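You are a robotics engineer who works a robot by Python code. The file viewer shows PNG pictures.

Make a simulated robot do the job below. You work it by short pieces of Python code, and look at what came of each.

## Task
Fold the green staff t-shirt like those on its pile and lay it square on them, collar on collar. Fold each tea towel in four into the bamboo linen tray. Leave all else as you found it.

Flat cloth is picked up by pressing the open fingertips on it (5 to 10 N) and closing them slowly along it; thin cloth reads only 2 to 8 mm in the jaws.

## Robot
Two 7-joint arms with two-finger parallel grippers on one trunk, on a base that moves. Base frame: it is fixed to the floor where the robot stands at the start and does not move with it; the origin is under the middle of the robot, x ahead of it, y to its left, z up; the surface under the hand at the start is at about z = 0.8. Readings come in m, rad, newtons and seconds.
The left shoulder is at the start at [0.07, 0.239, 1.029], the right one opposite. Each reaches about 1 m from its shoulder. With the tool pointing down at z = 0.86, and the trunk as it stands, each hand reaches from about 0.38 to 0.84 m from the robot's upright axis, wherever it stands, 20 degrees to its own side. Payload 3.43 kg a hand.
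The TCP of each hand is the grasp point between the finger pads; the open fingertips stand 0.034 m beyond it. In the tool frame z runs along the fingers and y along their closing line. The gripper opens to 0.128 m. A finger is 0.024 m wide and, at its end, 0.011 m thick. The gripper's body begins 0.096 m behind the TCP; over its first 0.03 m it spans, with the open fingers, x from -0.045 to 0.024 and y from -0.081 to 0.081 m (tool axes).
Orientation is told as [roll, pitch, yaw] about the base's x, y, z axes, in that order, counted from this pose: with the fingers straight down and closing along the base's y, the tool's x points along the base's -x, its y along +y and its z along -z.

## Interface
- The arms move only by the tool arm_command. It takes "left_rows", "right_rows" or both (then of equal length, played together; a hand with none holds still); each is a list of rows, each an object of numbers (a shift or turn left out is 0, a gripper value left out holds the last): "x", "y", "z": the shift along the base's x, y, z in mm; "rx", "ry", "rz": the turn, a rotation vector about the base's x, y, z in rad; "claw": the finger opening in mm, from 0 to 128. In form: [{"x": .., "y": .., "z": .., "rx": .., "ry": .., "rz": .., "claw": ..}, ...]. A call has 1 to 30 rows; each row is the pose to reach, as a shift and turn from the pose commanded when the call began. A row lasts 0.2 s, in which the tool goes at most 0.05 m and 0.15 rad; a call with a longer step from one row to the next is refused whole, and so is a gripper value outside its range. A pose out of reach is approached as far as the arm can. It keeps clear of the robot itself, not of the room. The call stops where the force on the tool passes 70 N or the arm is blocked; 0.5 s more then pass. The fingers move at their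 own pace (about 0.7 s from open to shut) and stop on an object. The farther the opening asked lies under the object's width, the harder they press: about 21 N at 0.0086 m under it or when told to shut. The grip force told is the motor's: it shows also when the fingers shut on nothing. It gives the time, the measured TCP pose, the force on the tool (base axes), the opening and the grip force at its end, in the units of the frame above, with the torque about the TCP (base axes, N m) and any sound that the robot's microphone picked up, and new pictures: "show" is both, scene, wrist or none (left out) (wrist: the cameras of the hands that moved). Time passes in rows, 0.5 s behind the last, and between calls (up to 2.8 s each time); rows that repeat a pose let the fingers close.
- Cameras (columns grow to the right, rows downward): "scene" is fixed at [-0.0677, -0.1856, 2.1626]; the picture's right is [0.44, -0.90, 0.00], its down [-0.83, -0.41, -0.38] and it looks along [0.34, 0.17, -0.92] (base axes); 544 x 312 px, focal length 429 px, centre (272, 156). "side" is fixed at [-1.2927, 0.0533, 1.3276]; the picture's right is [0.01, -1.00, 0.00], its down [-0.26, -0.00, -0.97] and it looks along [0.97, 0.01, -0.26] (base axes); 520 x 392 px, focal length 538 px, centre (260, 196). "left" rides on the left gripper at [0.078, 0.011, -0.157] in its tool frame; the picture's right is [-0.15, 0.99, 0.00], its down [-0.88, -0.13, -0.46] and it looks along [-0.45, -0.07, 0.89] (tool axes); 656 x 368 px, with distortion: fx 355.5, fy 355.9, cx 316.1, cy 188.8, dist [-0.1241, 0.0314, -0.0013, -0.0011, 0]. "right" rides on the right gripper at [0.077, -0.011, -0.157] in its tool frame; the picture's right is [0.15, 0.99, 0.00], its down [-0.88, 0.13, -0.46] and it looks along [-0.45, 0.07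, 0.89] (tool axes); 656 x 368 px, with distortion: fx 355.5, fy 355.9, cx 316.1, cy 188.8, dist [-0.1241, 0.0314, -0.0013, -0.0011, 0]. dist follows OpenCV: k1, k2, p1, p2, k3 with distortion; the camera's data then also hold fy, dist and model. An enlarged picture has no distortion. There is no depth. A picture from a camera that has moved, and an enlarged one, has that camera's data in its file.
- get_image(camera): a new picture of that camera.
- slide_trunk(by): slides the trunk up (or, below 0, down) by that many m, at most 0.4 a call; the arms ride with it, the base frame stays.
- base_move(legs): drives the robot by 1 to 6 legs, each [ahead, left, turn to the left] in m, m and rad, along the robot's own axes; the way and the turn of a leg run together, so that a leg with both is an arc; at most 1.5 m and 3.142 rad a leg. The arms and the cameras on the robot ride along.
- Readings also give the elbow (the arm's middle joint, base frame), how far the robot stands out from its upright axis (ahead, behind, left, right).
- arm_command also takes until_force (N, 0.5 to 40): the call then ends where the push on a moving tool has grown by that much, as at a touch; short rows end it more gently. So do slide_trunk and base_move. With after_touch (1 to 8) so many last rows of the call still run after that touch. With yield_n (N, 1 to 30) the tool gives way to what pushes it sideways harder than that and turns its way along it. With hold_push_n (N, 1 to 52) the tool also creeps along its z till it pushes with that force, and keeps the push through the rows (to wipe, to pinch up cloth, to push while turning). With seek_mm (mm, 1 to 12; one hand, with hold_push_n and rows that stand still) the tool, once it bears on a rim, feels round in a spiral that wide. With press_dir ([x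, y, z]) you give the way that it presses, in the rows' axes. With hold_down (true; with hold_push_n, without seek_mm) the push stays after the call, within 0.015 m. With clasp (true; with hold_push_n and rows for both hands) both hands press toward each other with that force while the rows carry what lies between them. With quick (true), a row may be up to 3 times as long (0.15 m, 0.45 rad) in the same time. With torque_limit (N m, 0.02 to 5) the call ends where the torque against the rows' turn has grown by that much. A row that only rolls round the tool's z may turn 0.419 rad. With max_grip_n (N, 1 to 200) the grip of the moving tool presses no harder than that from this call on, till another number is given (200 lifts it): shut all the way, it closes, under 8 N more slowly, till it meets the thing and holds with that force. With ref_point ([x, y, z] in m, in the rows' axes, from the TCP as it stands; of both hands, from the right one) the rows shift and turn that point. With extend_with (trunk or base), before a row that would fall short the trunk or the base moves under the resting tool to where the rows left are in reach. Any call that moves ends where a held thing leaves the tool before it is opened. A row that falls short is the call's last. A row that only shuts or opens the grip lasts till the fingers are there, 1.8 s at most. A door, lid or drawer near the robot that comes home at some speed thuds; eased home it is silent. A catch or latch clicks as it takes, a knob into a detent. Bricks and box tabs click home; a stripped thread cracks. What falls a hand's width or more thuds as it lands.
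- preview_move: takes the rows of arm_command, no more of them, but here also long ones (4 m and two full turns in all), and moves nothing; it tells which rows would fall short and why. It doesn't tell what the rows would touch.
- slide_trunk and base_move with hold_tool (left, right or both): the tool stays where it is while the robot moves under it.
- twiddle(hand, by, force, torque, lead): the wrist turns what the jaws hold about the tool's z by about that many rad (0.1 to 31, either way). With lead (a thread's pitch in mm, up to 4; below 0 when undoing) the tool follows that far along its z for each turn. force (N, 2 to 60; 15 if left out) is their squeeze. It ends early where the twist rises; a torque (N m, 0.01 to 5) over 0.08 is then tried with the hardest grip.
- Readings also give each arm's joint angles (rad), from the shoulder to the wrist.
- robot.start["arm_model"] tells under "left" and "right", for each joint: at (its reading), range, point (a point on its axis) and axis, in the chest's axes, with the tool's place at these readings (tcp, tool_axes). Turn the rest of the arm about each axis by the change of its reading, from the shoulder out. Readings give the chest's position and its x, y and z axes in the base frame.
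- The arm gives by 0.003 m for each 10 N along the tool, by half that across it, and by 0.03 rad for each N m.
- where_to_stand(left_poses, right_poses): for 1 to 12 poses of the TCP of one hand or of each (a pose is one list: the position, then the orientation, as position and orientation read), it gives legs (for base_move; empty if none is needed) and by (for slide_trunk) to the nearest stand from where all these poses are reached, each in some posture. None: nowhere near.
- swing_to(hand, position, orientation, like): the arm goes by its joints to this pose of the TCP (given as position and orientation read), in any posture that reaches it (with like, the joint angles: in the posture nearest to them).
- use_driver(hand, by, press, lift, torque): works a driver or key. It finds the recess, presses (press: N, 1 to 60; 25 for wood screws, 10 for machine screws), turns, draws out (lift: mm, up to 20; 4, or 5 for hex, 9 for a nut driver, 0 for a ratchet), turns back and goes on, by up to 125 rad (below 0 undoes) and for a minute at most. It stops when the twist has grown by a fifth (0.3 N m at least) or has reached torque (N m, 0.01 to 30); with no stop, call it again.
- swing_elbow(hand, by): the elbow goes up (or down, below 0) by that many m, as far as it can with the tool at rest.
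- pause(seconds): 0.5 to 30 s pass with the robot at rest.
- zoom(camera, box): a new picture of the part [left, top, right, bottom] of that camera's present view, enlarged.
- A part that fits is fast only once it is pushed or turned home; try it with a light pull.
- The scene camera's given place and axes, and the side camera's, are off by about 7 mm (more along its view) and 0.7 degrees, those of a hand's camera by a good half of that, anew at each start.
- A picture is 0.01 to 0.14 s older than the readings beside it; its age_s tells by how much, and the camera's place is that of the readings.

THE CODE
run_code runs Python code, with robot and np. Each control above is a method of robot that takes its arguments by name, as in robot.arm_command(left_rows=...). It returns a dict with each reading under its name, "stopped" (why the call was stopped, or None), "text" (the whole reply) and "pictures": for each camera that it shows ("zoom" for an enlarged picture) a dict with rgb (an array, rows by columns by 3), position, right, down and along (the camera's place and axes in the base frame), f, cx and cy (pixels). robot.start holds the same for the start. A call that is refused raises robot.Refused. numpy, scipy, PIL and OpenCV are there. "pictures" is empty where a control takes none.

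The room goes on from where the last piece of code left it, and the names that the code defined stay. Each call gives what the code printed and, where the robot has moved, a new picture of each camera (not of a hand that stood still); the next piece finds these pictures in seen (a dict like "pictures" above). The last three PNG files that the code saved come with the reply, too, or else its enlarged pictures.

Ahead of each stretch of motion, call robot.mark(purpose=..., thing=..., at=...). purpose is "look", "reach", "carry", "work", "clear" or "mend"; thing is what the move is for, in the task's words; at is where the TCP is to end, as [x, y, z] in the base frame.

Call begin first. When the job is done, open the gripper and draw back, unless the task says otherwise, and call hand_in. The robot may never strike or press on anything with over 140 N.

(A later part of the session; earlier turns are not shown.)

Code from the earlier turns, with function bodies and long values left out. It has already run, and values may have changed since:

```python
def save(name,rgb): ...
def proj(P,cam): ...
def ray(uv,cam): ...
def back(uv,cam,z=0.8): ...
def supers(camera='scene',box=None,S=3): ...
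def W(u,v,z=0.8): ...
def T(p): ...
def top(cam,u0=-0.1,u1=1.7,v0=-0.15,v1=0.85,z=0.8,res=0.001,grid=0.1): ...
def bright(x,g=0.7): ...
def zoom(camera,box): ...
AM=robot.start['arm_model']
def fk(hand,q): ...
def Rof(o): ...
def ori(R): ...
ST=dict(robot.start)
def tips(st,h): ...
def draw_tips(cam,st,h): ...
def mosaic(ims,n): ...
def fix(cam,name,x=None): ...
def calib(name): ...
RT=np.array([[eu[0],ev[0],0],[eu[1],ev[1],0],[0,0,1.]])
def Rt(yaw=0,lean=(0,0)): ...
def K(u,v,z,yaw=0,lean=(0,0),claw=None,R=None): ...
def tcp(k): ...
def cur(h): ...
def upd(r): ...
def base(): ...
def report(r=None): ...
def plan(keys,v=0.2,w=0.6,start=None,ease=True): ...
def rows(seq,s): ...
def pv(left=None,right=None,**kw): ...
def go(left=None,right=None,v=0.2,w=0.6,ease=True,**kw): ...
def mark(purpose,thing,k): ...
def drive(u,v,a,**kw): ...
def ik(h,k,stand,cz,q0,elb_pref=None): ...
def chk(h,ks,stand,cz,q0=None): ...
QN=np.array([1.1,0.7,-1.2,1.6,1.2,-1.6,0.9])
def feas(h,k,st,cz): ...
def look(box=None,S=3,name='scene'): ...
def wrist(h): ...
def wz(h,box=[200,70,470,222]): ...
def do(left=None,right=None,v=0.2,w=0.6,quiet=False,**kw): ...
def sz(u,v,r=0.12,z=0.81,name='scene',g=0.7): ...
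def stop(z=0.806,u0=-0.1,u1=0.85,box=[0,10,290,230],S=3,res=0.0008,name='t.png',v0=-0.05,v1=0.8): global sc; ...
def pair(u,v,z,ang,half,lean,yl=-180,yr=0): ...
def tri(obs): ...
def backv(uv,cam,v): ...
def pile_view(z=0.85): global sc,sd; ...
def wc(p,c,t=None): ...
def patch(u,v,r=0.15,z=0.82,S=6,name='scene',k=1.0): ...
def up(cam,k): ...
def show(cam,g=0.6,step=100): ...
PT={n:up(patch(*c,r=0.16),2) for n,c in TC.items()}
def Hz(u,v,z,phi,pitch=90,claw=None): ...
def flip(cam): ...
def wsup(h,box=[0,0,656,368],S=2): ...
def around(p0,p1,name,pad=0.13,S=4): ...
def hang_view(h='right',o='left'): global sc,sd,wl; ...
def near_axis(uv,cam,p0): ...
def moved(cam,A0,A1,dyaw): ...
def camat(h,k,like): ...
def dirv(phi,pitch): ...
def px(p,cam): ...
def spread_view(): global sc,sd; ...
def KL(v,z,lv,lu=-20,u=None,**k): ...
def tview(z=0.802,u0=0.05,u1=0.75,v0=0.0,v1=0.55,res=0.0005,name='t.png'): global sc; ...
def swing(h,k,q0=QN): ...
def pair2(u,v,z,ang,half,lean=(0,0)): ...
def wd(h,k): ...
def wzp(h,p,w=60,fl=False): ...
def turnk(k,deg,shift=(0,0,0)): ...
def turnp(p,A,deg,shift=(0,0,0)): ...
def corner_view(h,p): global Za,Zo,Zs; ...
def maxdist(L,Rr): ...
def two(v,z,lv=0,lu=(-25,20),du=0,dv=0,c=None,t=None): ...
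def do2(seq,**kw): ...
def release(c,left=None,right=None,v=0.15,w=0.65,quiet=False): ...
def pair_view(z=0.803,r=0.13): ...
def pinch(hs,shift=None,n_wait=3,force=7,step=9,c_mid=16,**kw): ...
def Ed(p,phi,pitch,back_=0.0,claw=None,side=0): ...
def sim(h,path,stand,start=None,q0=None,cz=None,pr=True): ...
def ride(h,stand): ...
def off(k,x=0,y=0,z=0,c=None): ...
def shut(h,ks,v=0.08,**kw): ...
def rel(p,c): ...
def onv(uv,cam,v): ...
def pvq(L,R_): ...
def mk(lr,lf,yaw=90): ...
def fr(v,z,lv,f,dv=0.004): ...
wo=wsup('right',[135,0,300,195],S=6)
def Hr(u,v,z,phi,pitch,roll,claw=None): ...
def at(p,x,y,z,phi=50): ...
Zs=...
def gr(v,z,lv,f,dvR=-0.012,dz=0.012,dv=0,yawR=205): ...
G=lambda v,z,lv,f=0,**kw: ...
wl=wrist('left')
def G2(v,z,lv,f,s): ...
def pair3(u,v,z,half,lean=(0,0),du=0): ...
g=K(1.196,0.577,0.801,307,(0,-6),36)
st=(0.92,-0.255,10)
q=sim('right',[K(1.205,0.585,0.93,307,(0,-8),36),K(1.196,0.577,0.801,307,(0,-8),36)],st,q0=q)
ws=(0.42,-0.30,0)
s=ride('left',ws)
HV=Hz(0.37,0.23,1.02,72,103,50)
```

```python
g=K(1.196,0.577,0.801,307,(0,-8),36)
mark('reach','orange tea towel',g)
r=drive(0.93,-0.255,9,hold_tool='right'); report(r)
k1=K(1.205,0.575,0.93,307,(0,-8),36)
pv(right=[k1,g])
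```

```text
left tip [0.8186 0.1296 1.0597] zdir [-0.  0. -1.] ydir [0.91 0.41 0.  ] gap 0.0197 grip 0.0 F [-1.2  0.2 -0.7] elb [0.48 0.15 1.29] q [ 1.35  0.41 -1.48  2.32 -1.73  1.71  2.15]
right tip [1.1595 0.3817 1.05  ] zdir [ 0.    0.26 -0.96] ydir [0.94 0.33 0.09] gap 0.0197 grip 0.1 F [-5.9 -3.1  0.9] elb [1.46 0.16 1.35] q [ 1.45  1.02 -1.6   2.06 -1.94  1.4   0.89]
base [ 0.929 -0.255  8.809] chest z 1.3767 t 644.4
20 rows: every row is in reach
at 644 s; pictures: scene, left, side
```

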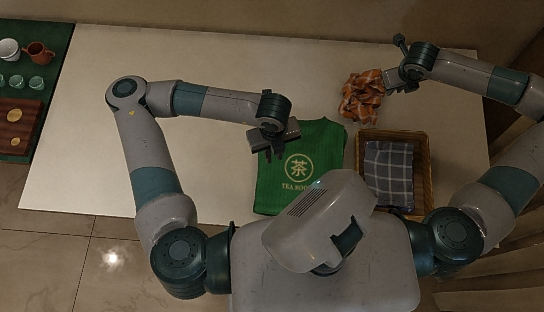

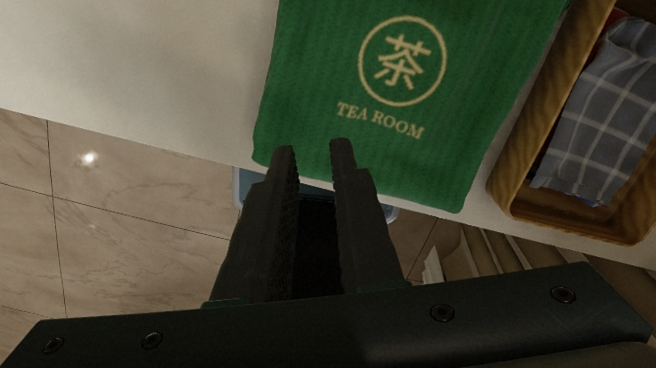

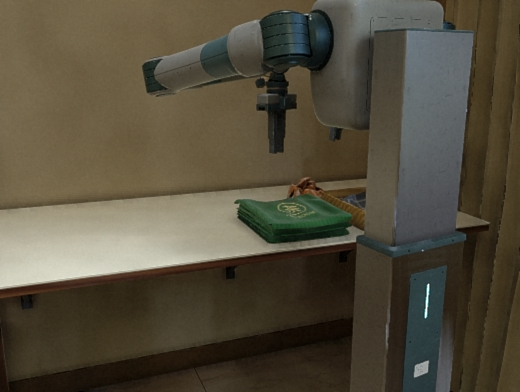

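```python
k1=K(1.208,0.580,0.90,307,(0,-8),36)
r=do(right=[K(1.19,0.52,1.0,265,(0,-12),30),k1],v=0.25,w=0.65)
w1=wsup('right',[160,0,520,260],S=3); w1=wsup('right',[160,0,520,260],S=3)
save('a.png',show(w1)); save('b.png',top(w1,1.12,1.27,0.50,0.65,res=0.00015,grid=0.01,z=0.802))
print(T(w1['position']))
```

```text
16 rows: every row is in reach
  > right joints allow a turn about the tool's z of: [4.712, -1.222]
left tip [0.8182 0.1297 1.0596] zdir [-0.  0. -1.] ydir [0.91 0.41 0.  ] gap 0.0197 grip 0.0 F [-1.4  0.2 -0.9] elb [0.48 0.15 1.29] q [ 1.35  0.41 -1.48  2.33 -1.72  1.71  2.15]
right tip [1.2081 0.5795 0.8994] zdir [ 0.    0.14 -0.99] ydir [-0.6   0.79  0.11] gap 0.0358 grip 0.0 F [-3.  -1.3  0.9] elb [1.32 0.24 1.28] q [ 1.32  0.63 -1.69  0.93 -1.65  1.11 -1.71]
base [ 0.929 -0.255  8.809] chest z 1.3738 t 648.2
[1.15268141 0.49762702 1.081     ]
at 648 s; pictures: scene, right, side, a.png, b.png
```

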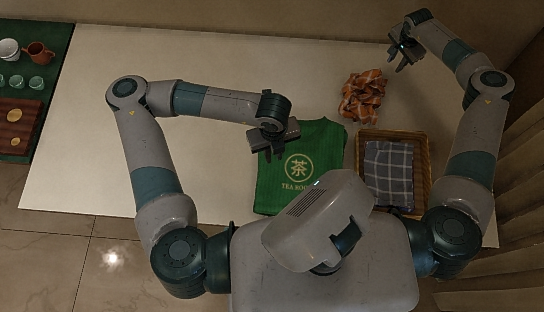

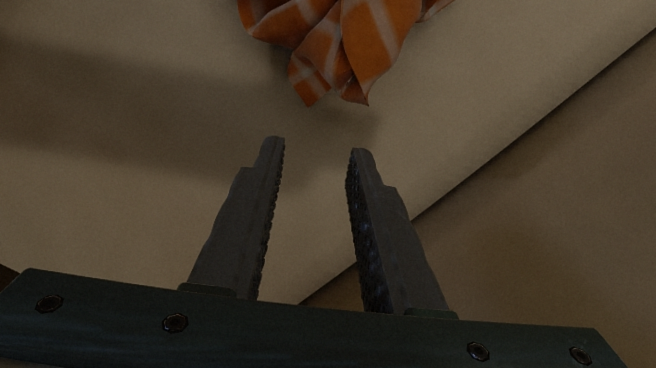

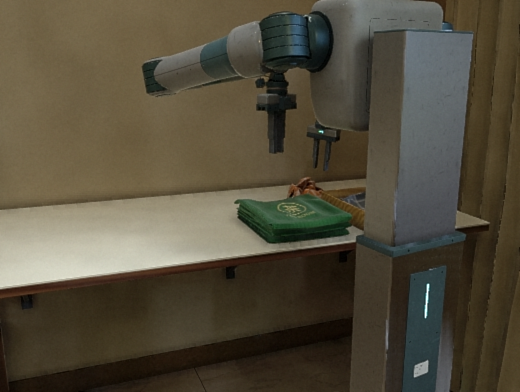

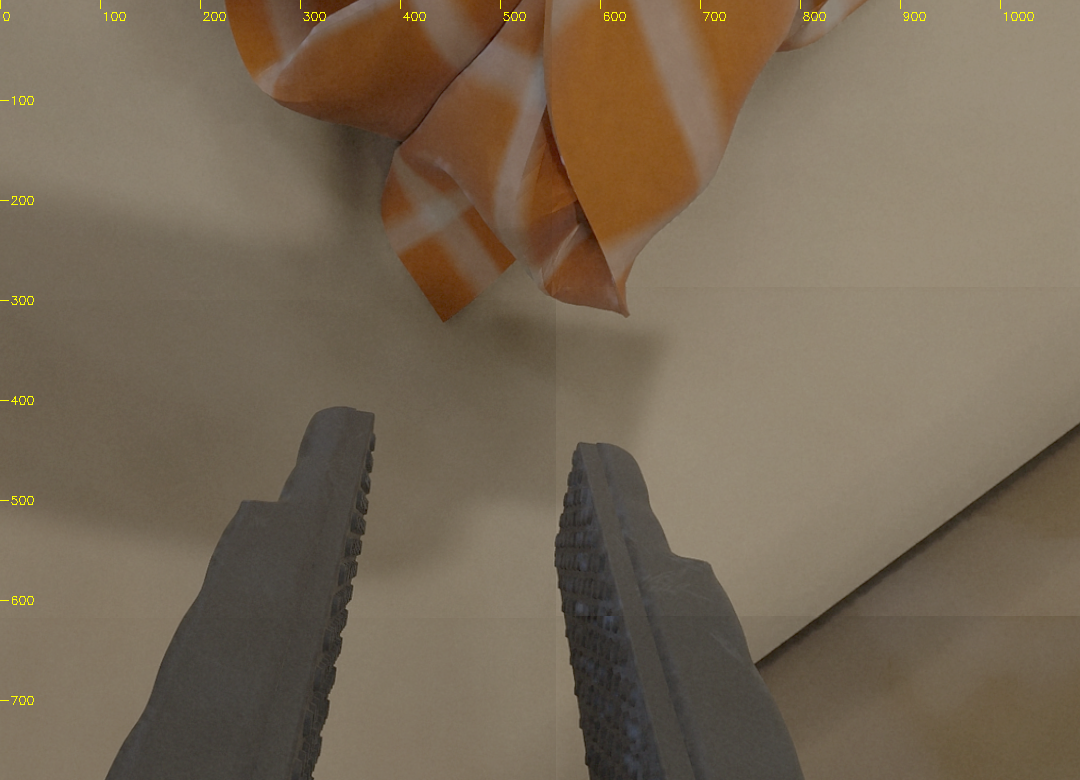

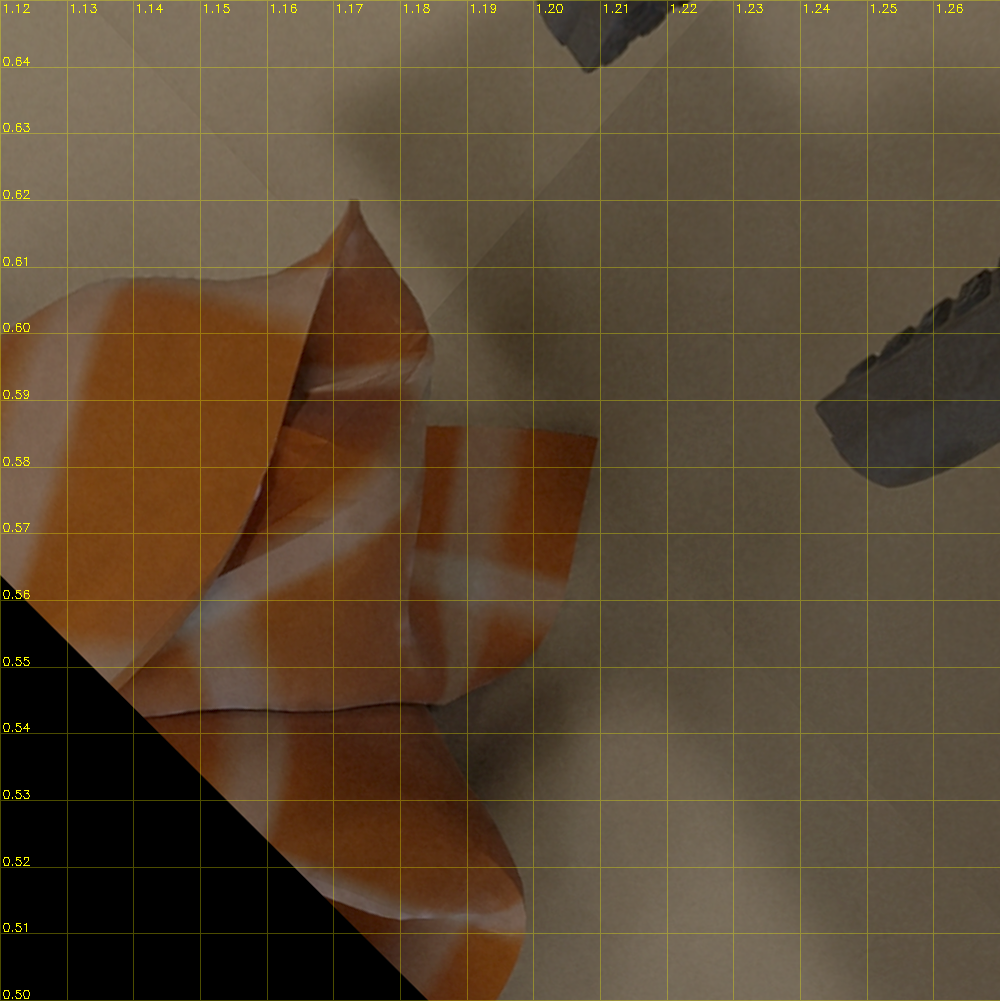

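```python
ln=(-2.4,-1.8)
path=[K(1.210,0.584,0.85,307,ln,36),K(1.207,0.582,0.818,307,ln,36),K(1.199,0.5765,0.805,307,ln,36)]
r=do(right=path,v=0.12)
w1=wsup('right',[200,40,460,220],S=4); w1=wsup('right',[200,40,460,220],S=4)
save('a.png',show(w1)); save('b.png',top(w1,1.15,1.25,0.53,0.63,res=0.00012,grid=0.01,z=0.802))
```

```text
6 rows: right hand would fall short: row 4, 5, 6 (row 4: the arm is stretched; short by 0.012 m and 0.0 rad; the last pose is in reach with the trunk moved by -0.05 m; with extend_with the robot looks for a place from which the rows are in reach)
Traceback (most recent call last):
  File "code187", line 3, in <module>
    r=do(right=path,v=0.12)
  File "code18", line 4, in do
    if 'fall short' in t: raise RuntimeError('not in reach')
                          ^^^^^^^^^^^^^^^^^^^^^^^^^^^^^^^^^^
RuntimeError: not in reach
at 648 s; pictures: scene, side
```

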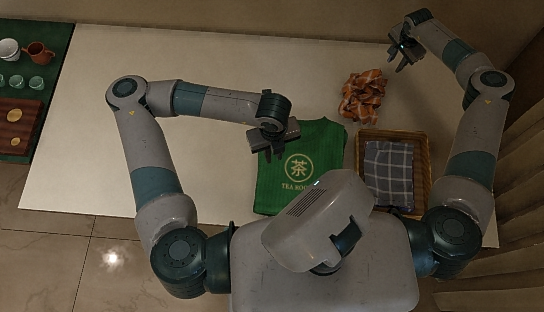

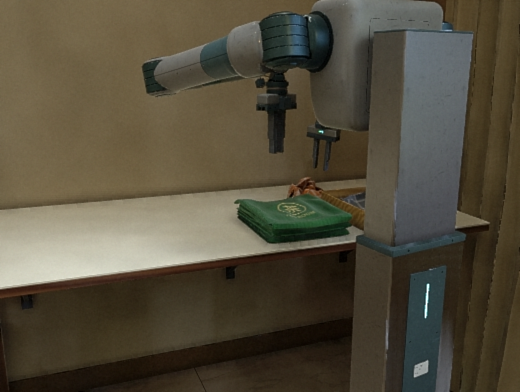

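```python
r=upd(robot.slide_trunk(by=-0.06))
path=[K(1.207,0.582,0.818,307,ln,36),K(1.199,0.5765,0.805,307,ln,36)]
r=do(right=path,v=0.1)
w1=wsup('right',[200,40,460,220],S=4); w1=wsup('right',[200,40,460,220],S=4)
save('a.png',show(w1)); save('b.png',top(w1,1.15,1.25,0.53,0.63,res=0.00012,grid=0.01,z=0.802))
```

```text
3 rows: every row is in reach
  > right joints allow a turn about the tool's z of: [4.887, -1.047]
left tip [0.8178 0.1302 0.9994] zdir [-0.  0. -1.] ydir [0.91 0.41 0.  ] gap 0.0197 grip 0.0 F [-1.3  0.5 -0.8] elb [0.48 0.15 1.23] q [ 1.35  0.41 -1.48  2.33 -1.73  1.71  2.15]
right tip [1.1986 0.5769 0.804 ] zdir [ 0.04  0.03 -1.  ] ydir [-0.6  0.8  0. ] gap 0.0358 grip 0.1 F [-2.4 -1.1  0.6] elb [1.26 0.25 1.2 ] q [ 1.27  0.46 -1.69  0.61 -1.58  1.19 -1.88]
base [ 0.929 -0.255  8.809] chest z 1.3168 t 650.9
at 651 s; pictures: scene, right, left, side, a.png, b.png
```

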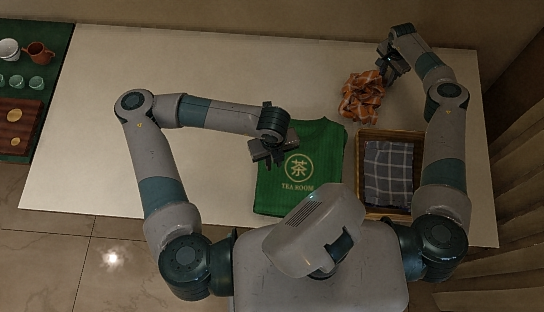

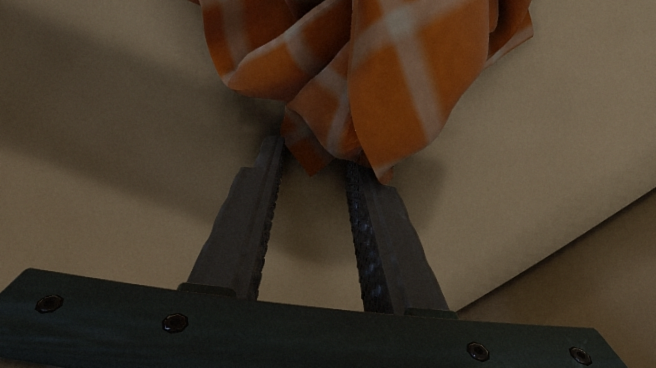

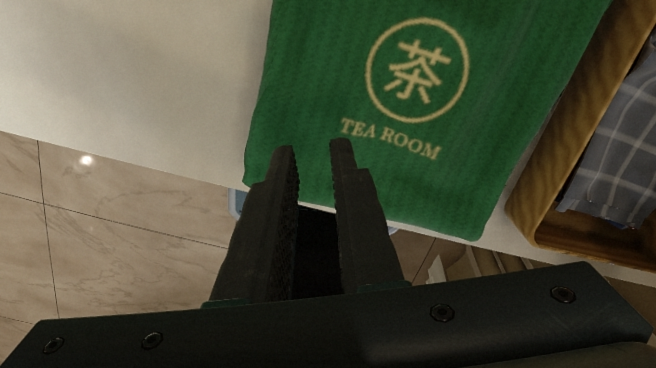

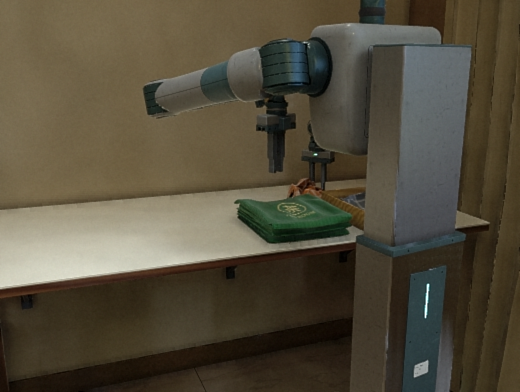

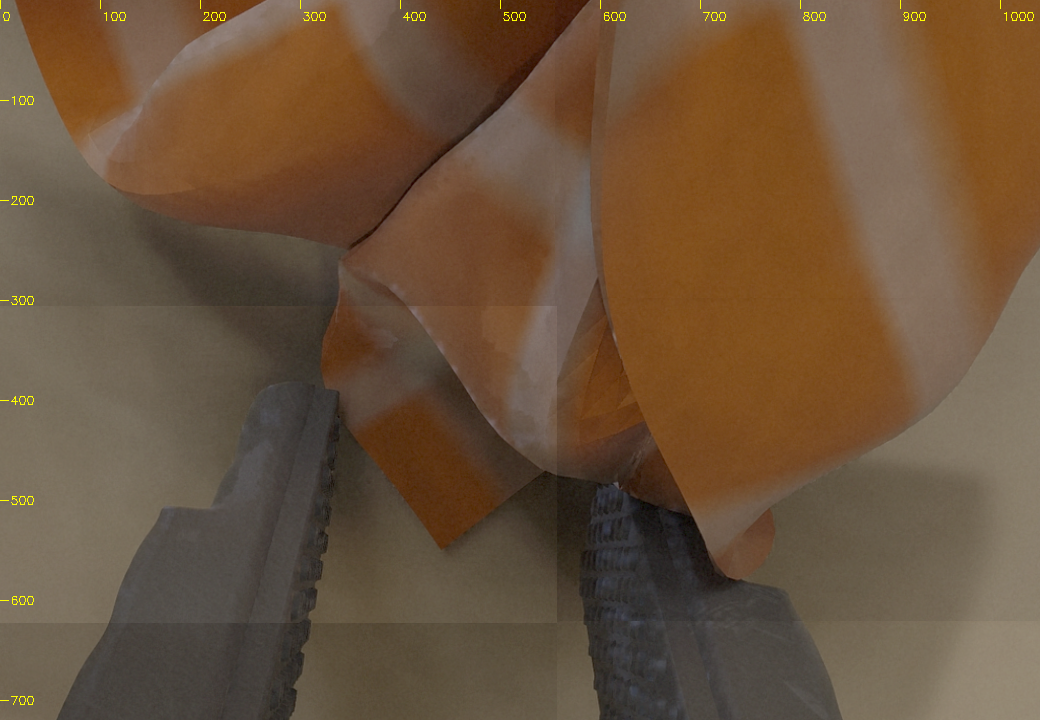

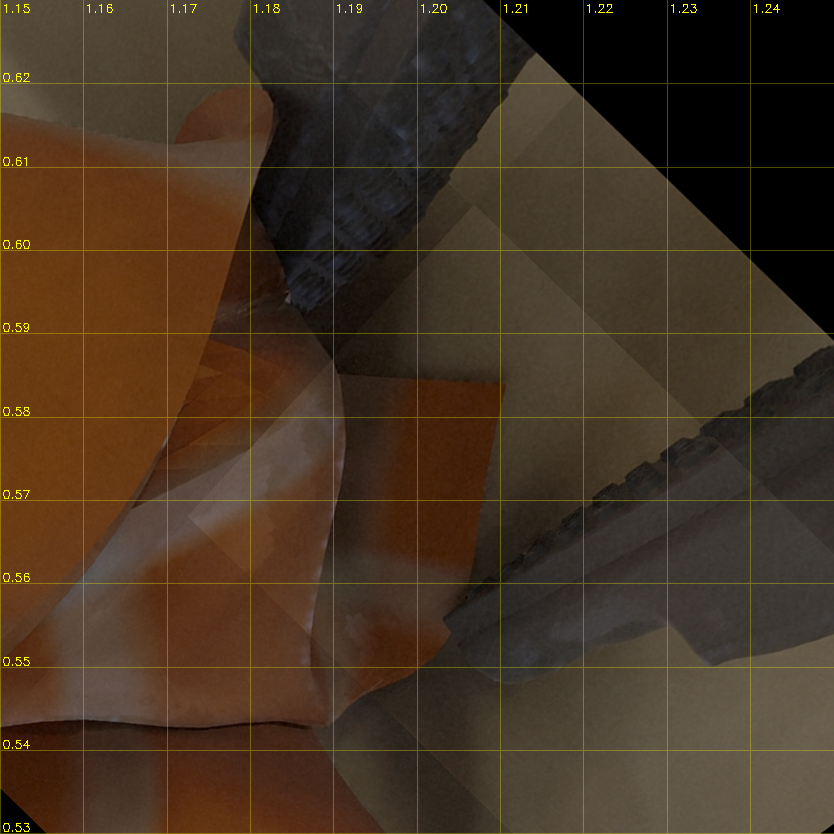

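```python
r=pinch(['right'],force=5); report(r)
w1=wsup('right',[200,40,460,220],S=4); w1=wsup('right',[200,40,460,220],S=4)
save('a.png',show(w1))
```

```text
> right joints allow a turn about the tool's z of: [4.887, -1.047]
left tip [0.8175 0.1298 0.9995] zdir [-0.  0. -1.] ydir [0.91 0.41 0.  ] gap 0.0197 grip 0.0 F [-1.5  0.1 -0.9] elb [0.48 0.15 1.23] q [ 1.35  0.41 -1.48  2.32 -1.73  1.71  2.15]
right tip [1.198  0.5777 0.8024] zdir [ 0.03  0.03 -1.  ] ydir [-0.61  0.8   0.  ] gap 0.0023 grip 21.0 F [-1.9 -1.   6.6] elb [1.25 0.26 1.19] q [ 1.26  0.44 -1.68  0.58 -1.57  1.19 -1.91]
base [ 0.929 -0.255  8.809] chest z 1.3169 t 653.6
at 654 s; pictures: scene, right, side, a.png
```

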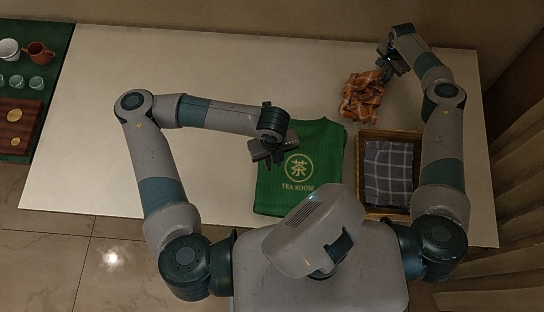

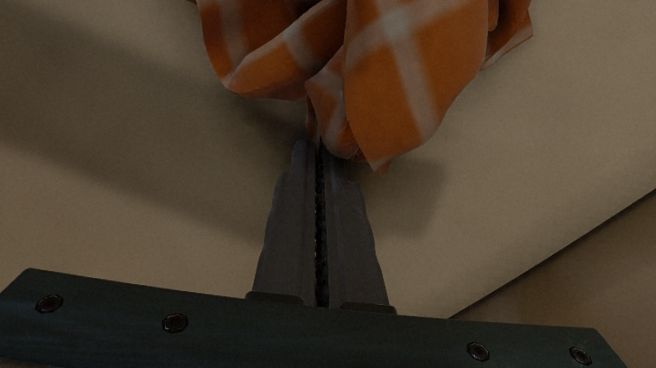

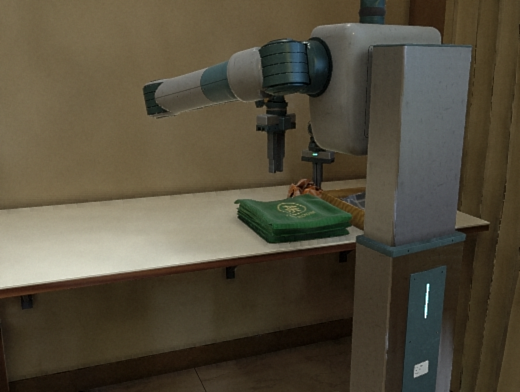

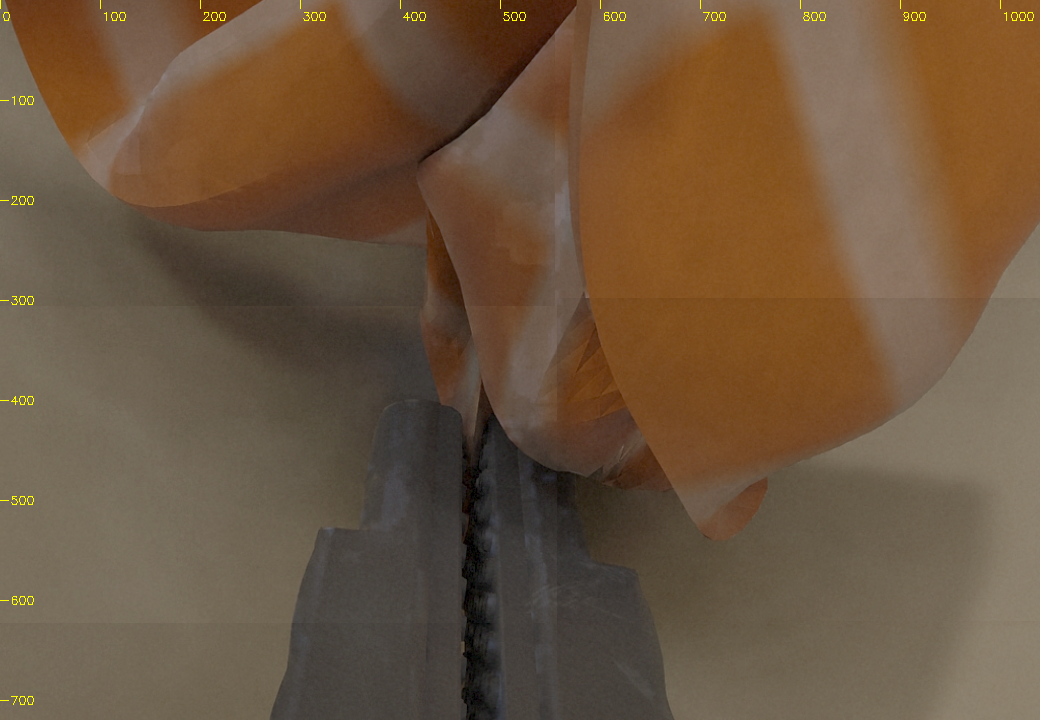

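```python
path=[K(1.195,0.574,0.86,307,(-2,-3)),K(1.16,0.54,1.08,307,(0,-12)),K(1.125,0.51,1.40,307,(0,-27))]
mark('carry','orange tea towel',K(1.125,0.51,1.46,307,(0,-27)))
r=do(right=path,v=0.22)
if ST['right_finger_gap']>0.0008 and not r['stopped']:
    r=upd(robot.slide_trunk(by=0.06)); report(r)
a=cur('right')['p']; b=a.copy(); b[2]=0.82
save('a.png',show(around(a,b,'scene',S=4))); save('b.png',show(around(a,b,'side',S=3,pad=0.15)))
```

```text
15 rows: every row is in reach
  > right joints allow a turn about the tool's z of: [4.363, -1.571]
left tip [0.8178 0.1301 0.9994] zdir [-0.  0. -1.] ydir [0.91 0.41 0.  ] gap 0.0197 grip 0.1 F [-0.8  0.3 -0.7] elb [0.48 0.15 1.23] q [ 1.35  0.41 -1.48  2.32 -1.73  1.71  2.15]
right tip [1.1238 0.5085 1.398 ] zdir [ 0.    0.46 -0.89] ydir [-0.6   0.71  0.36] gap 0.0023 grip 20.4 F [-3.6 -0.9  1. ] elb [1.36 0.19 1.49] q [ 2.1   0.71 -1.53  1.46 -1.59  1.7  -1.33]
base [ 0.929 -0.255  8.809] chest z 1.3165 t 657.8
left tip [0.8179 0.1297 1.0593] zdir [ 0.  0. -1.] ydir [0.91 0.41 0.  ] gap 0.0197 grip 0.2 F [-1.3  0.3 -0.8] elb [0.48 0.15 1.29] q [ 1.34  0.41 -1.48  2.32 -1.73  1.71  2.15]
right tip [1.1228 0.5082 1.4578] zdir [ 0.    0.46 -0.89] ydir [-0.6   0.71  0.36] gap 0.0022 grip 21.1 F [-3.4 -1.3  0.9] elb [1.36 0.19 1.55] q [ 2.1   0.71 -1.54  1.46 -1.59  1.7  -1.33]
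base [ 0.929 -0.255  8.809] chest z 1.3768 t 659.2
at 661 s; pictures: scene, right, left, side, a.png, b.png
```

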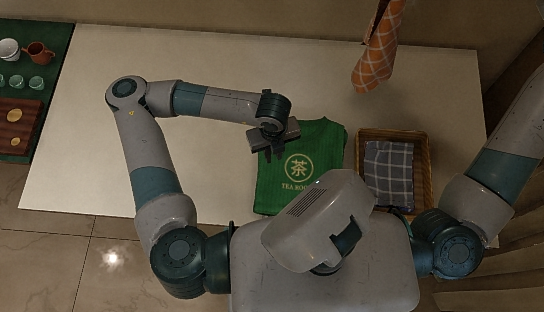

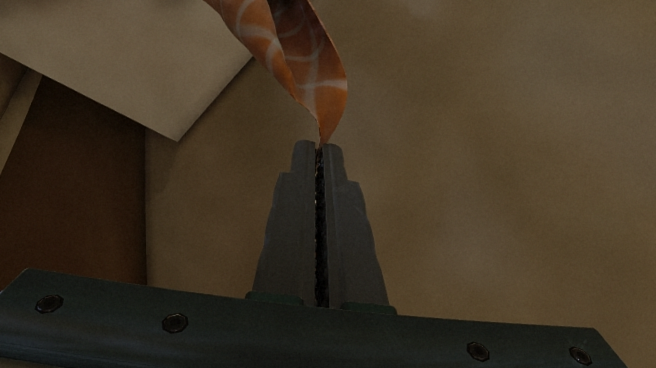

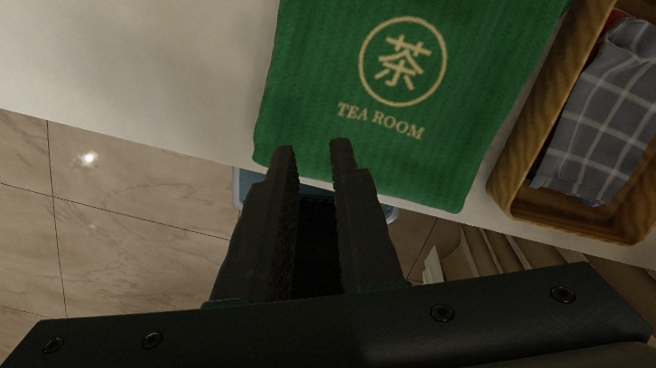

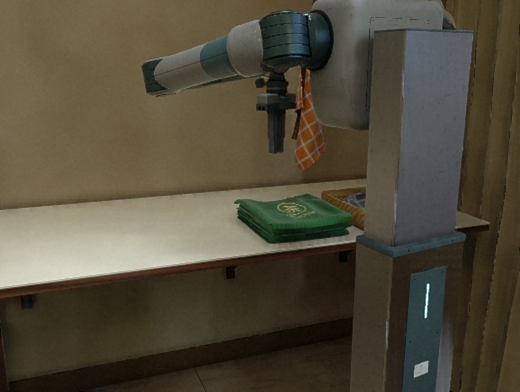

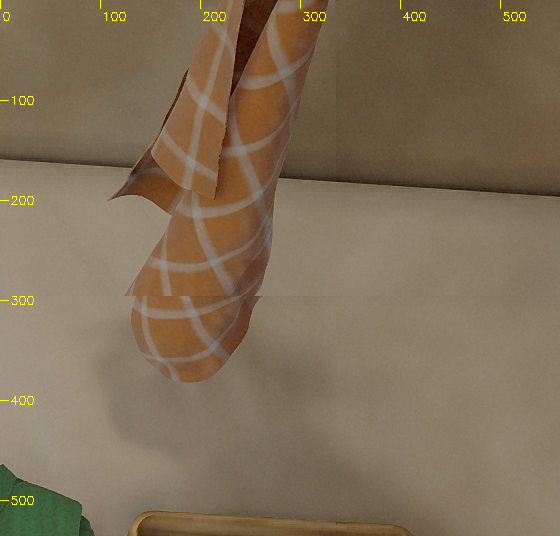

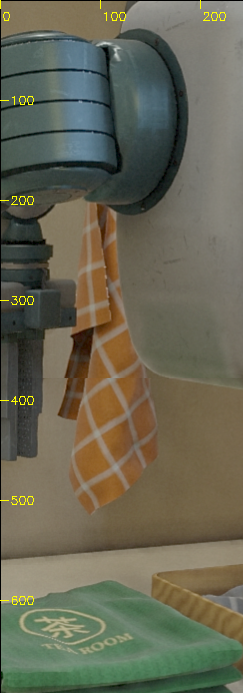

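```python
mark('carry','orange tea towel',K(0.44,0.43,1.42,300,(0,-27)))
r=drive(0.42,-0.30,0); report(r)
HV=Hz(0.37,0.23,1.02,72,103,50)
print(pv(left=[HV]))
print(pv(left=[K(0.33,0.15,1.06,-100,(0,-10)),K(0.33,0.2,1.04,-40,(-15,-45)),HV]))
print(pv(left=[K(0.30,0.2,1.06,-90,(-20,-30)),Hr(0.33,0.23,1.04,72,80,-30),HV]))
a=cur('right')['p']; b=a.copy(); b[2]=0.82
for i in range(2): sc=around(a,b,'scene',S=4); sd=around(a,b,'side',S=3,pad=0.15)
save('a.png',mosaic([show(sc),show(sd)],2))
```

```text
left tip [0.3742 0.0946 1.0595] zdir [-0.  0. -1.] ydir [ 0.97  0.26 -0.  ] gap 0.0197 grip 0.0 F [-1.7  0.6 -0.9] elb [0.04 0.16 1.29] q [ 1.35  0.41 -1.48  2.33 -1.73  1.71  2.15]
right tip [0.7353 0.4212 1.4579] zdir [ 0.07  0.45 -0.89] ydir [-0.48  0.8   0.37] gap 0.0022 grip 21.0 F [-3.7 -0.9  1.3] elb [0.92 0.07 1.55] q [ 2.1   0.71 -1.54  1.46 -1.59  1.7  -1.33]
base [ 0.424 -0.302  0.157] chest z 1.3765 t 665.0
25 rows: every row is in reach
every row is in reach
30 rows: left hand would fall short: row 11, 12, 13, 14, 15, 16, 17, 18, 19, 20, 21, 22, 23, 24, 25, 26, 27, 28, 29 (row 11: joint 6, 7 at its end (1 is at the shoulder); short by 0.002 m and 0.122 rad; another posture of the arm reaches the last pose; with extend_with the robot looks for a place from which the rows are in reach)
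left hand would fall short: row 11, 12, 13, 14, 15, 16, 17, 18, 19, 20, 21, 22, 23, 24, 25, 26, 27, 28, 29 (row 11: joint 6, 7 at its end (1 is at the shoulder); short by 0.002 m and 0.122 rad; another posture of the arm reaches the last pose; with extend_with the robot looks for a place from which the rows are in reach)
27 rows: left hand would fall short: row 14, 15, 16, 17, 18 (row 14: joint 4, 7 at its end (1 is at the shoulder); short by 0.003 m and 0.122 rad; another posture of the arm reaches the last pose; with extend_with the robot looks for a place from which the rows are in reach)
left hand would fall short: row 14, 15, 16, 17, 18 (row 14: joint 4, 7 at its end (1 is at the shoulder); short by 0.003 m and 0.122 rad; another posture of the arm reaches the last pose; with extend_with the robot looks for a place from which the rows are in reach)
at 669 s; pictures: scene, right, left, side, a.png
```

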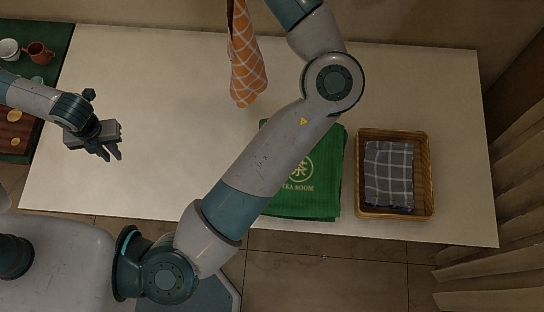

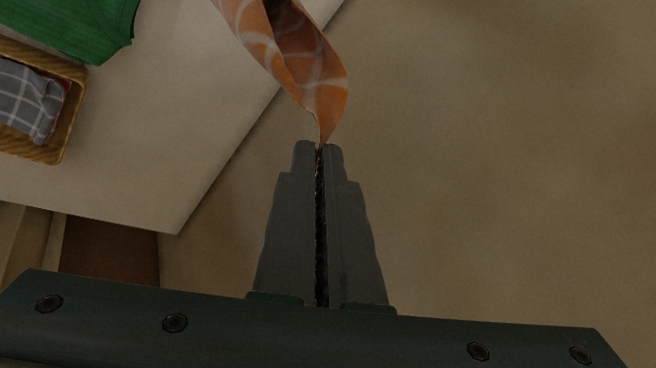

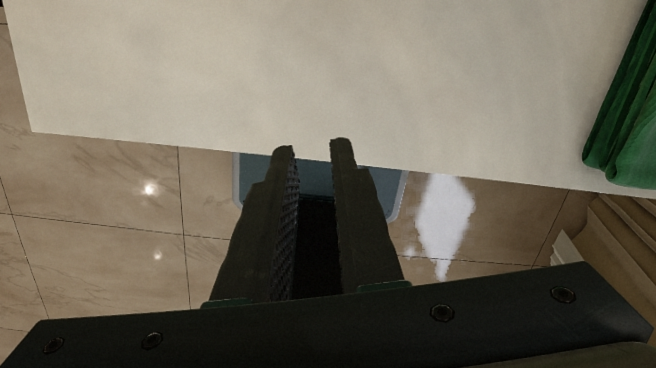

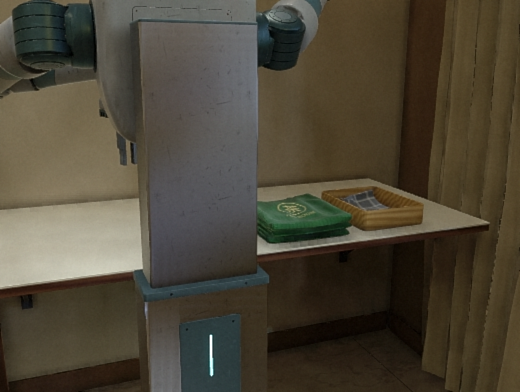

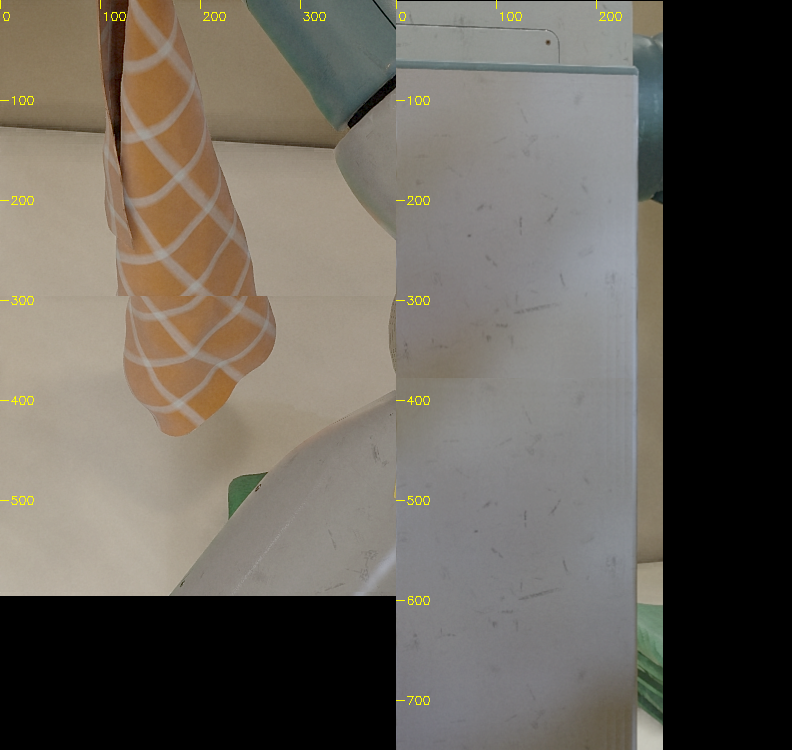

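```python
pl=plan({'left':[HV]})['left']; q=np.array(ST['left_joint angles'])
for k in pl[::2]:
    q,ep,er,el=ik('left',k,base(),ST['chest position'][2],q)
    cam=tcp(k)+k['R']@np.array([0.078,0.011,-0.157]); b1=tcp(k)+k['R']@np.array([0,0.081,-0.11]); b2=tcp(k)+k['R']@np.array([0,-0.081,-0.11])
    print(T(k['p']).round(2),'cam',T(cam).round(2),'body z',b1[2].round(2),b2[2].round(2),'wrist',T(k['p']-0.27*k['R'][:,2]).round(2),'elb',el.round(2),q.round(2))
save('a.png',wz('right',[180,0,480,170]))
```

```text
[0.37 0.1  1.06] cam [0.35 0.18 1.25] body z 1.21 1.2 wrist [0.36 0.1  1.33] elb [0.03 0.15 1.28] [ 1.32  0.44 -1.46  2.31 -1.75  1.67  2.13]
[0.37 0.11 1.06] cam [0.31 0.18 1.24] body z 1.21 1.18 wrist [0.31 0.1  1.32] elb [-0.02  0.12  1.26] [ 1.24  0.58 -1.39  2.34 -1.82  1.53  2.16]
[0.37 0.12 1.05] cam [0.26 0.18 1.22] body z 1.21 1.15 wrist [0.27 0.11 1.3 ] elb [-0.07  0.08  1.24] [ 1.14  0.7  -1.33  2.37 -1.9   1.36  2.19]
[0.37 0.13 1.05] cam [0.23 0.17 1.19] body z 1.21 1.13 wrist [0.22 0.1  1.27] elb [-0.1   0.04  1.22] [ 1.02  0.81 -1.27  2.39 -1.99  1.16  2.23]
[0.37 0.14 1.05] cam [0.2  0.16 1.16] body z 1.19 1.1 wrist [0.19 0.09 1.24] elb [-0.13 -0.01  1.2 ] [ 0.87  0.9  -1.21  2.39 -2.09  0.94  2.29]
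[0.37 0.15 1.04] cam [0.18 0.15 1.12] body z 1.18 1.07 wrist [0.17 0.07 1.2 ] elb [-0.15 -0.05  1.18] [ 0.69  0.95 -1.13  2.37 -2.23  0.73  2.39]
[0.37 0.17 1.04] cam [0.17 0.13 1.08] body z 1.15 1.05 wrist [0.16 0.05 1.16] elb [-0.15 -0.1   1.14] [ 0.47  0.95 -1.01  2.34 -2.4   0.55  2.51]
[0.37 0.18 1.04] cam [0.17 0.12 1.04] body z 1.12 1.03 wrist [0.16 0.04 1.11] elb [-0.13 -0.15  1.1 ] [ 0.21  0.87 -0.82  2.3  -2.54  0.41  2.61]
[0.37 0.19 1.03] cam [0.19 0.1  1.  ] body z 1.09 1.01 wrist [0.17 0.02 1.07] elb [-0.08 -0.21  1.05] [ 0.    0.73 -0.65  2.25 -2.63  0.29  2.65]
[0.37 0.2  1.03] cam [0.21 0.09 0.96] body z 1.06 1.0 wrist [0.19 0.   1.03] elb [-0.03 -0.26  1.01] [-0.14  0.56 -0.54  2.18 -2.68  0.18  2.65]
[0.37 0.21 1.03] cam [0.24 0.08 0.93] body z 1.03 0.99 wrist [ 0.22 -0.01  1.  ] elb [ 0.04 -0.3   0.98] [-0.23  0.37 -0.46  2.11 -2.69  0.05  2.65]
[0.37 0.22 1.02] cam [0.28 0.07 0.91] body z 1.0 0.99 wrist [ 0.26 -0.02  0.97] elb [ 0.12 -0.32  0.96] [-0.28  0.19 -0.41  2.03 -2.69 -0.07  2.64]
[0.37 0.23 1.02] cam [0.31 0.07 0.9 ] body z 0.99 0.99 wrist [ 0.29 -0.02  0.96] elb [ 0.16 -0.33  0.96] [-0.3   0.09 -0.38  1.98 -2.68 -0.15  2.64]
at 672 s; pictures: a.png
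```

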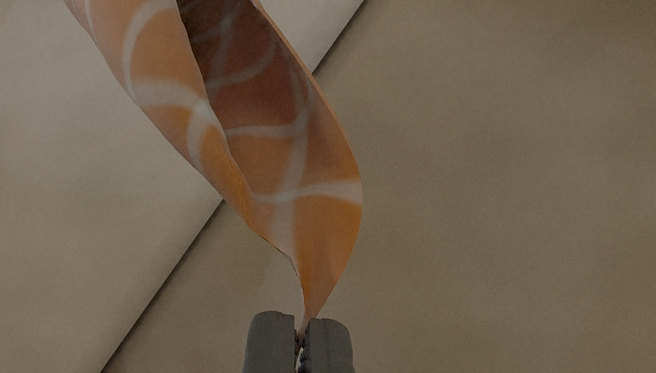

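```python
mark('reach','orange tea towel',HV)
r=do(left=[HV],right=[K(0.44,0.43,1.42,305,(0,-27))],v=0.25,w=0.65)
hang_view('right','left'); hang_view('right','left')
```

```text
23 rows: every row is in reach
  > left joints allow a turn about the tool's z of: [5.76, -1.047]
  > right joints allow a turn about the tool's z of: [4.014, -1.92]
left tip [0.3669 0.2298 1.0201] zdir [0.3  0.93 0.22] ydir [-0.95  0.31  0.  ] gap 0.0498 grip 0.1 F [-3.  -1.6  0.4] elb [ 0.14 -0.33  0.96] q [-0.3   0.14 -0.43  2.   -2.37 -0.19  2.34]
right tip [0.439  0.4299 1.4204] zdir [-0.    0.45 -0.89] ydir [-0.57  0.73  0.37] gap 0.0022 grip 20.8 F [-3.5 -0.5  1.4] elb [0.72 0.15 1.57] q [ 2.03  0.22 -1.51  1.32 -1.6   1.62 -1.08]
base [ 0.424 -0.302  0.272] chest z 1.3761 t 678.7
at 682 s; pictures: scene, right, left, side, a.png
```

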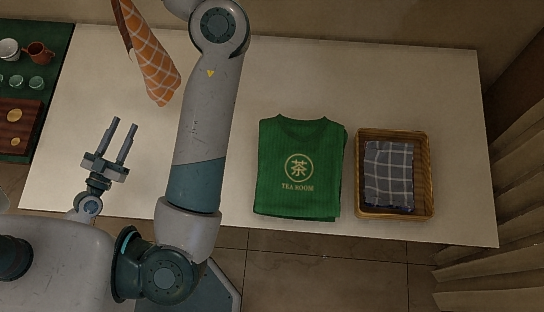

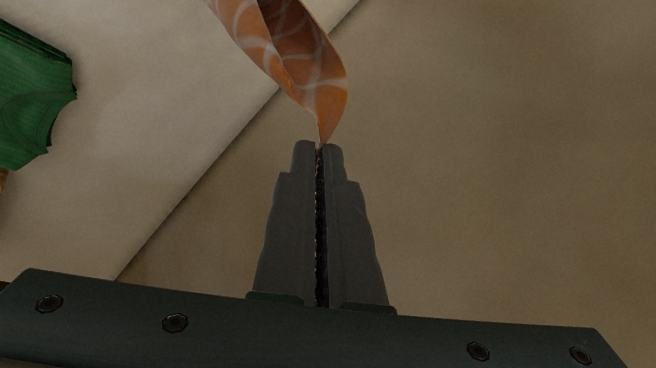

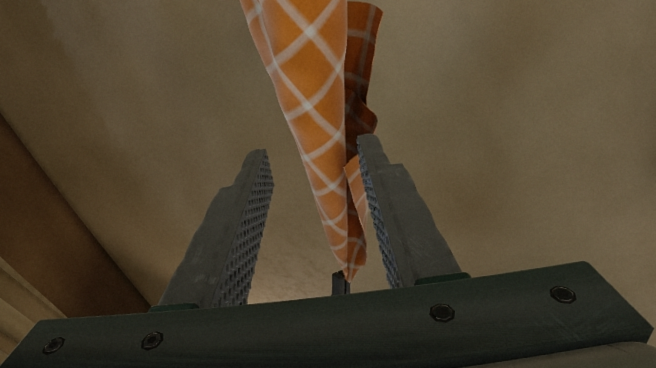

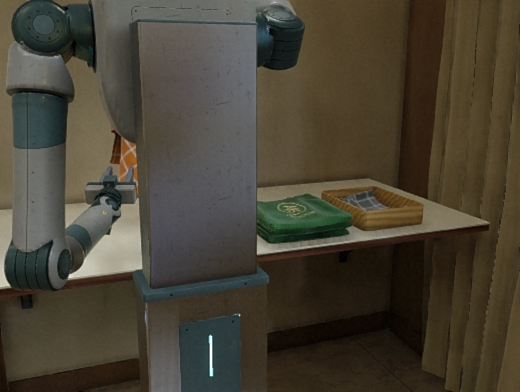

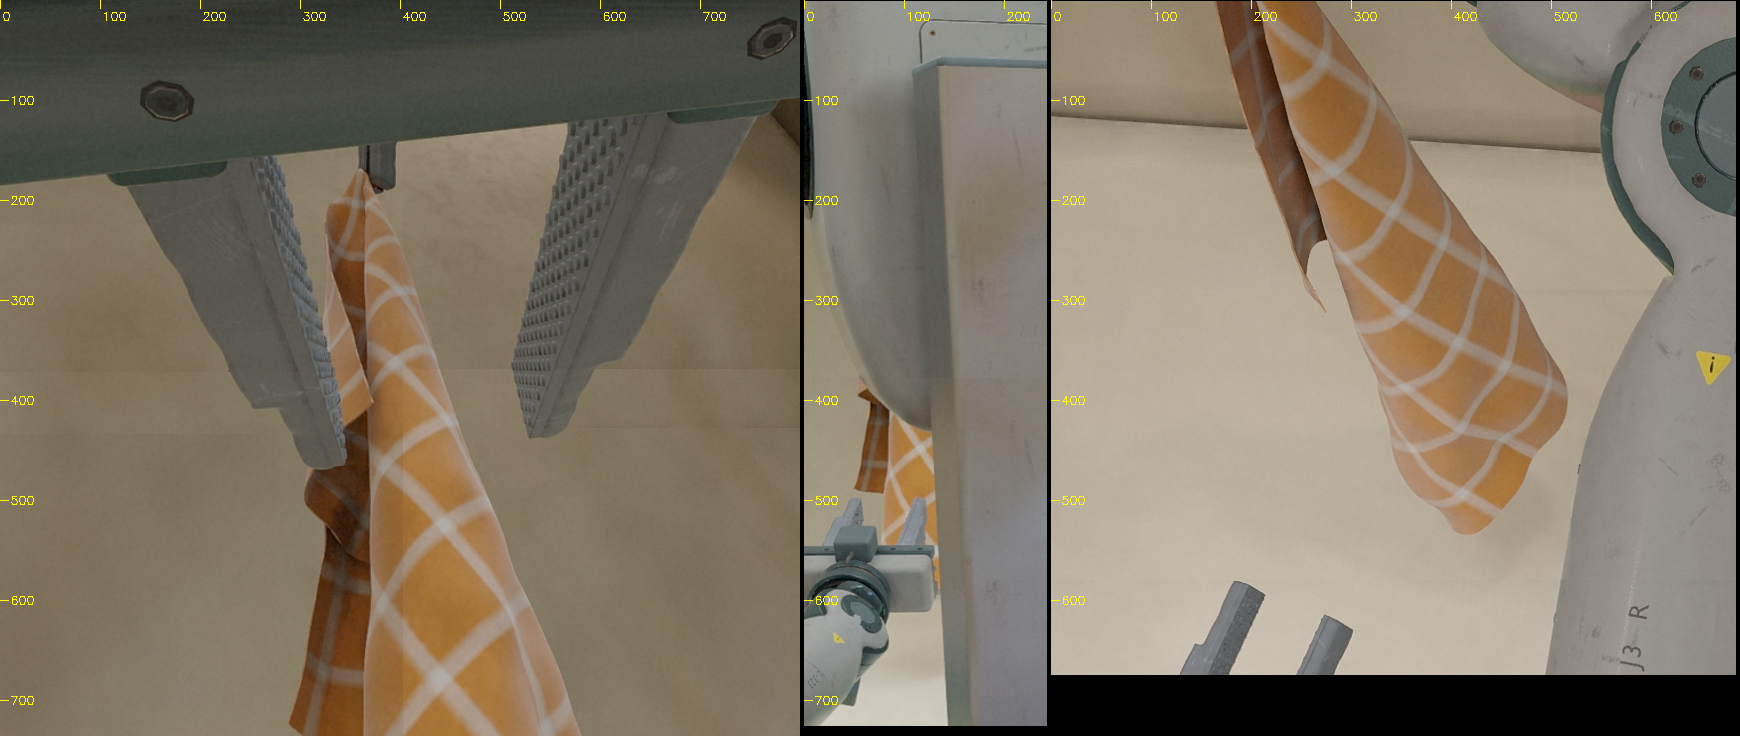

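```python
p0=onv((373,402),wl,0.40); print(T(p0) if abs(p0[2])<5 else p0)
```

```text
[0.49026627 0.34482911 1.15886199]
at 682 s; pictures: none, as the robot has not moved
```

```python
print(p0)
corner_view('left',W(*p0))
save('b.png',show(sz(*p0[:2],r=0.16,z=p0[2]))); 
for vv in (0.36,0.38,0.40,0.42,0.44): print(vv,onv((373,402),wl,vv).round(3),px(W(*onv((373,402),wl,vv)),sc), px(W(*onv((373,402),wl,vv)),Zs))
```

```text
[0.40249983 0.4        1.15886199]
(np.int64(330), np.int64(184)) (np.int64(279), np.int64(161)) (np.int64(331), np.int64(-144))
0.36 [0.39  0.36  1.127] (np.int64(271), np.int64(320)) (np.int64(251), np.int64(296))
0.38 [0.396 0.38  1.143] (np.int64(280), np.int64(276)) (np.int64(265), np.int64(229))
0.4 [0.402 0.4   1.159] (np.int64(290), np.int64(231)) (np.int64(279), np.int64(161))
0.42 [0.409 0.42  1.175] (np.int64(299), np.int64(185)) (np.int64(293), np.int64(92))
0.44 [0.415 0.44  1.19 ] (np.int64(308), np.int64(139)) (np.int64(307), np.int64(23))
at 682 s; pictures: a.png, b.png
```

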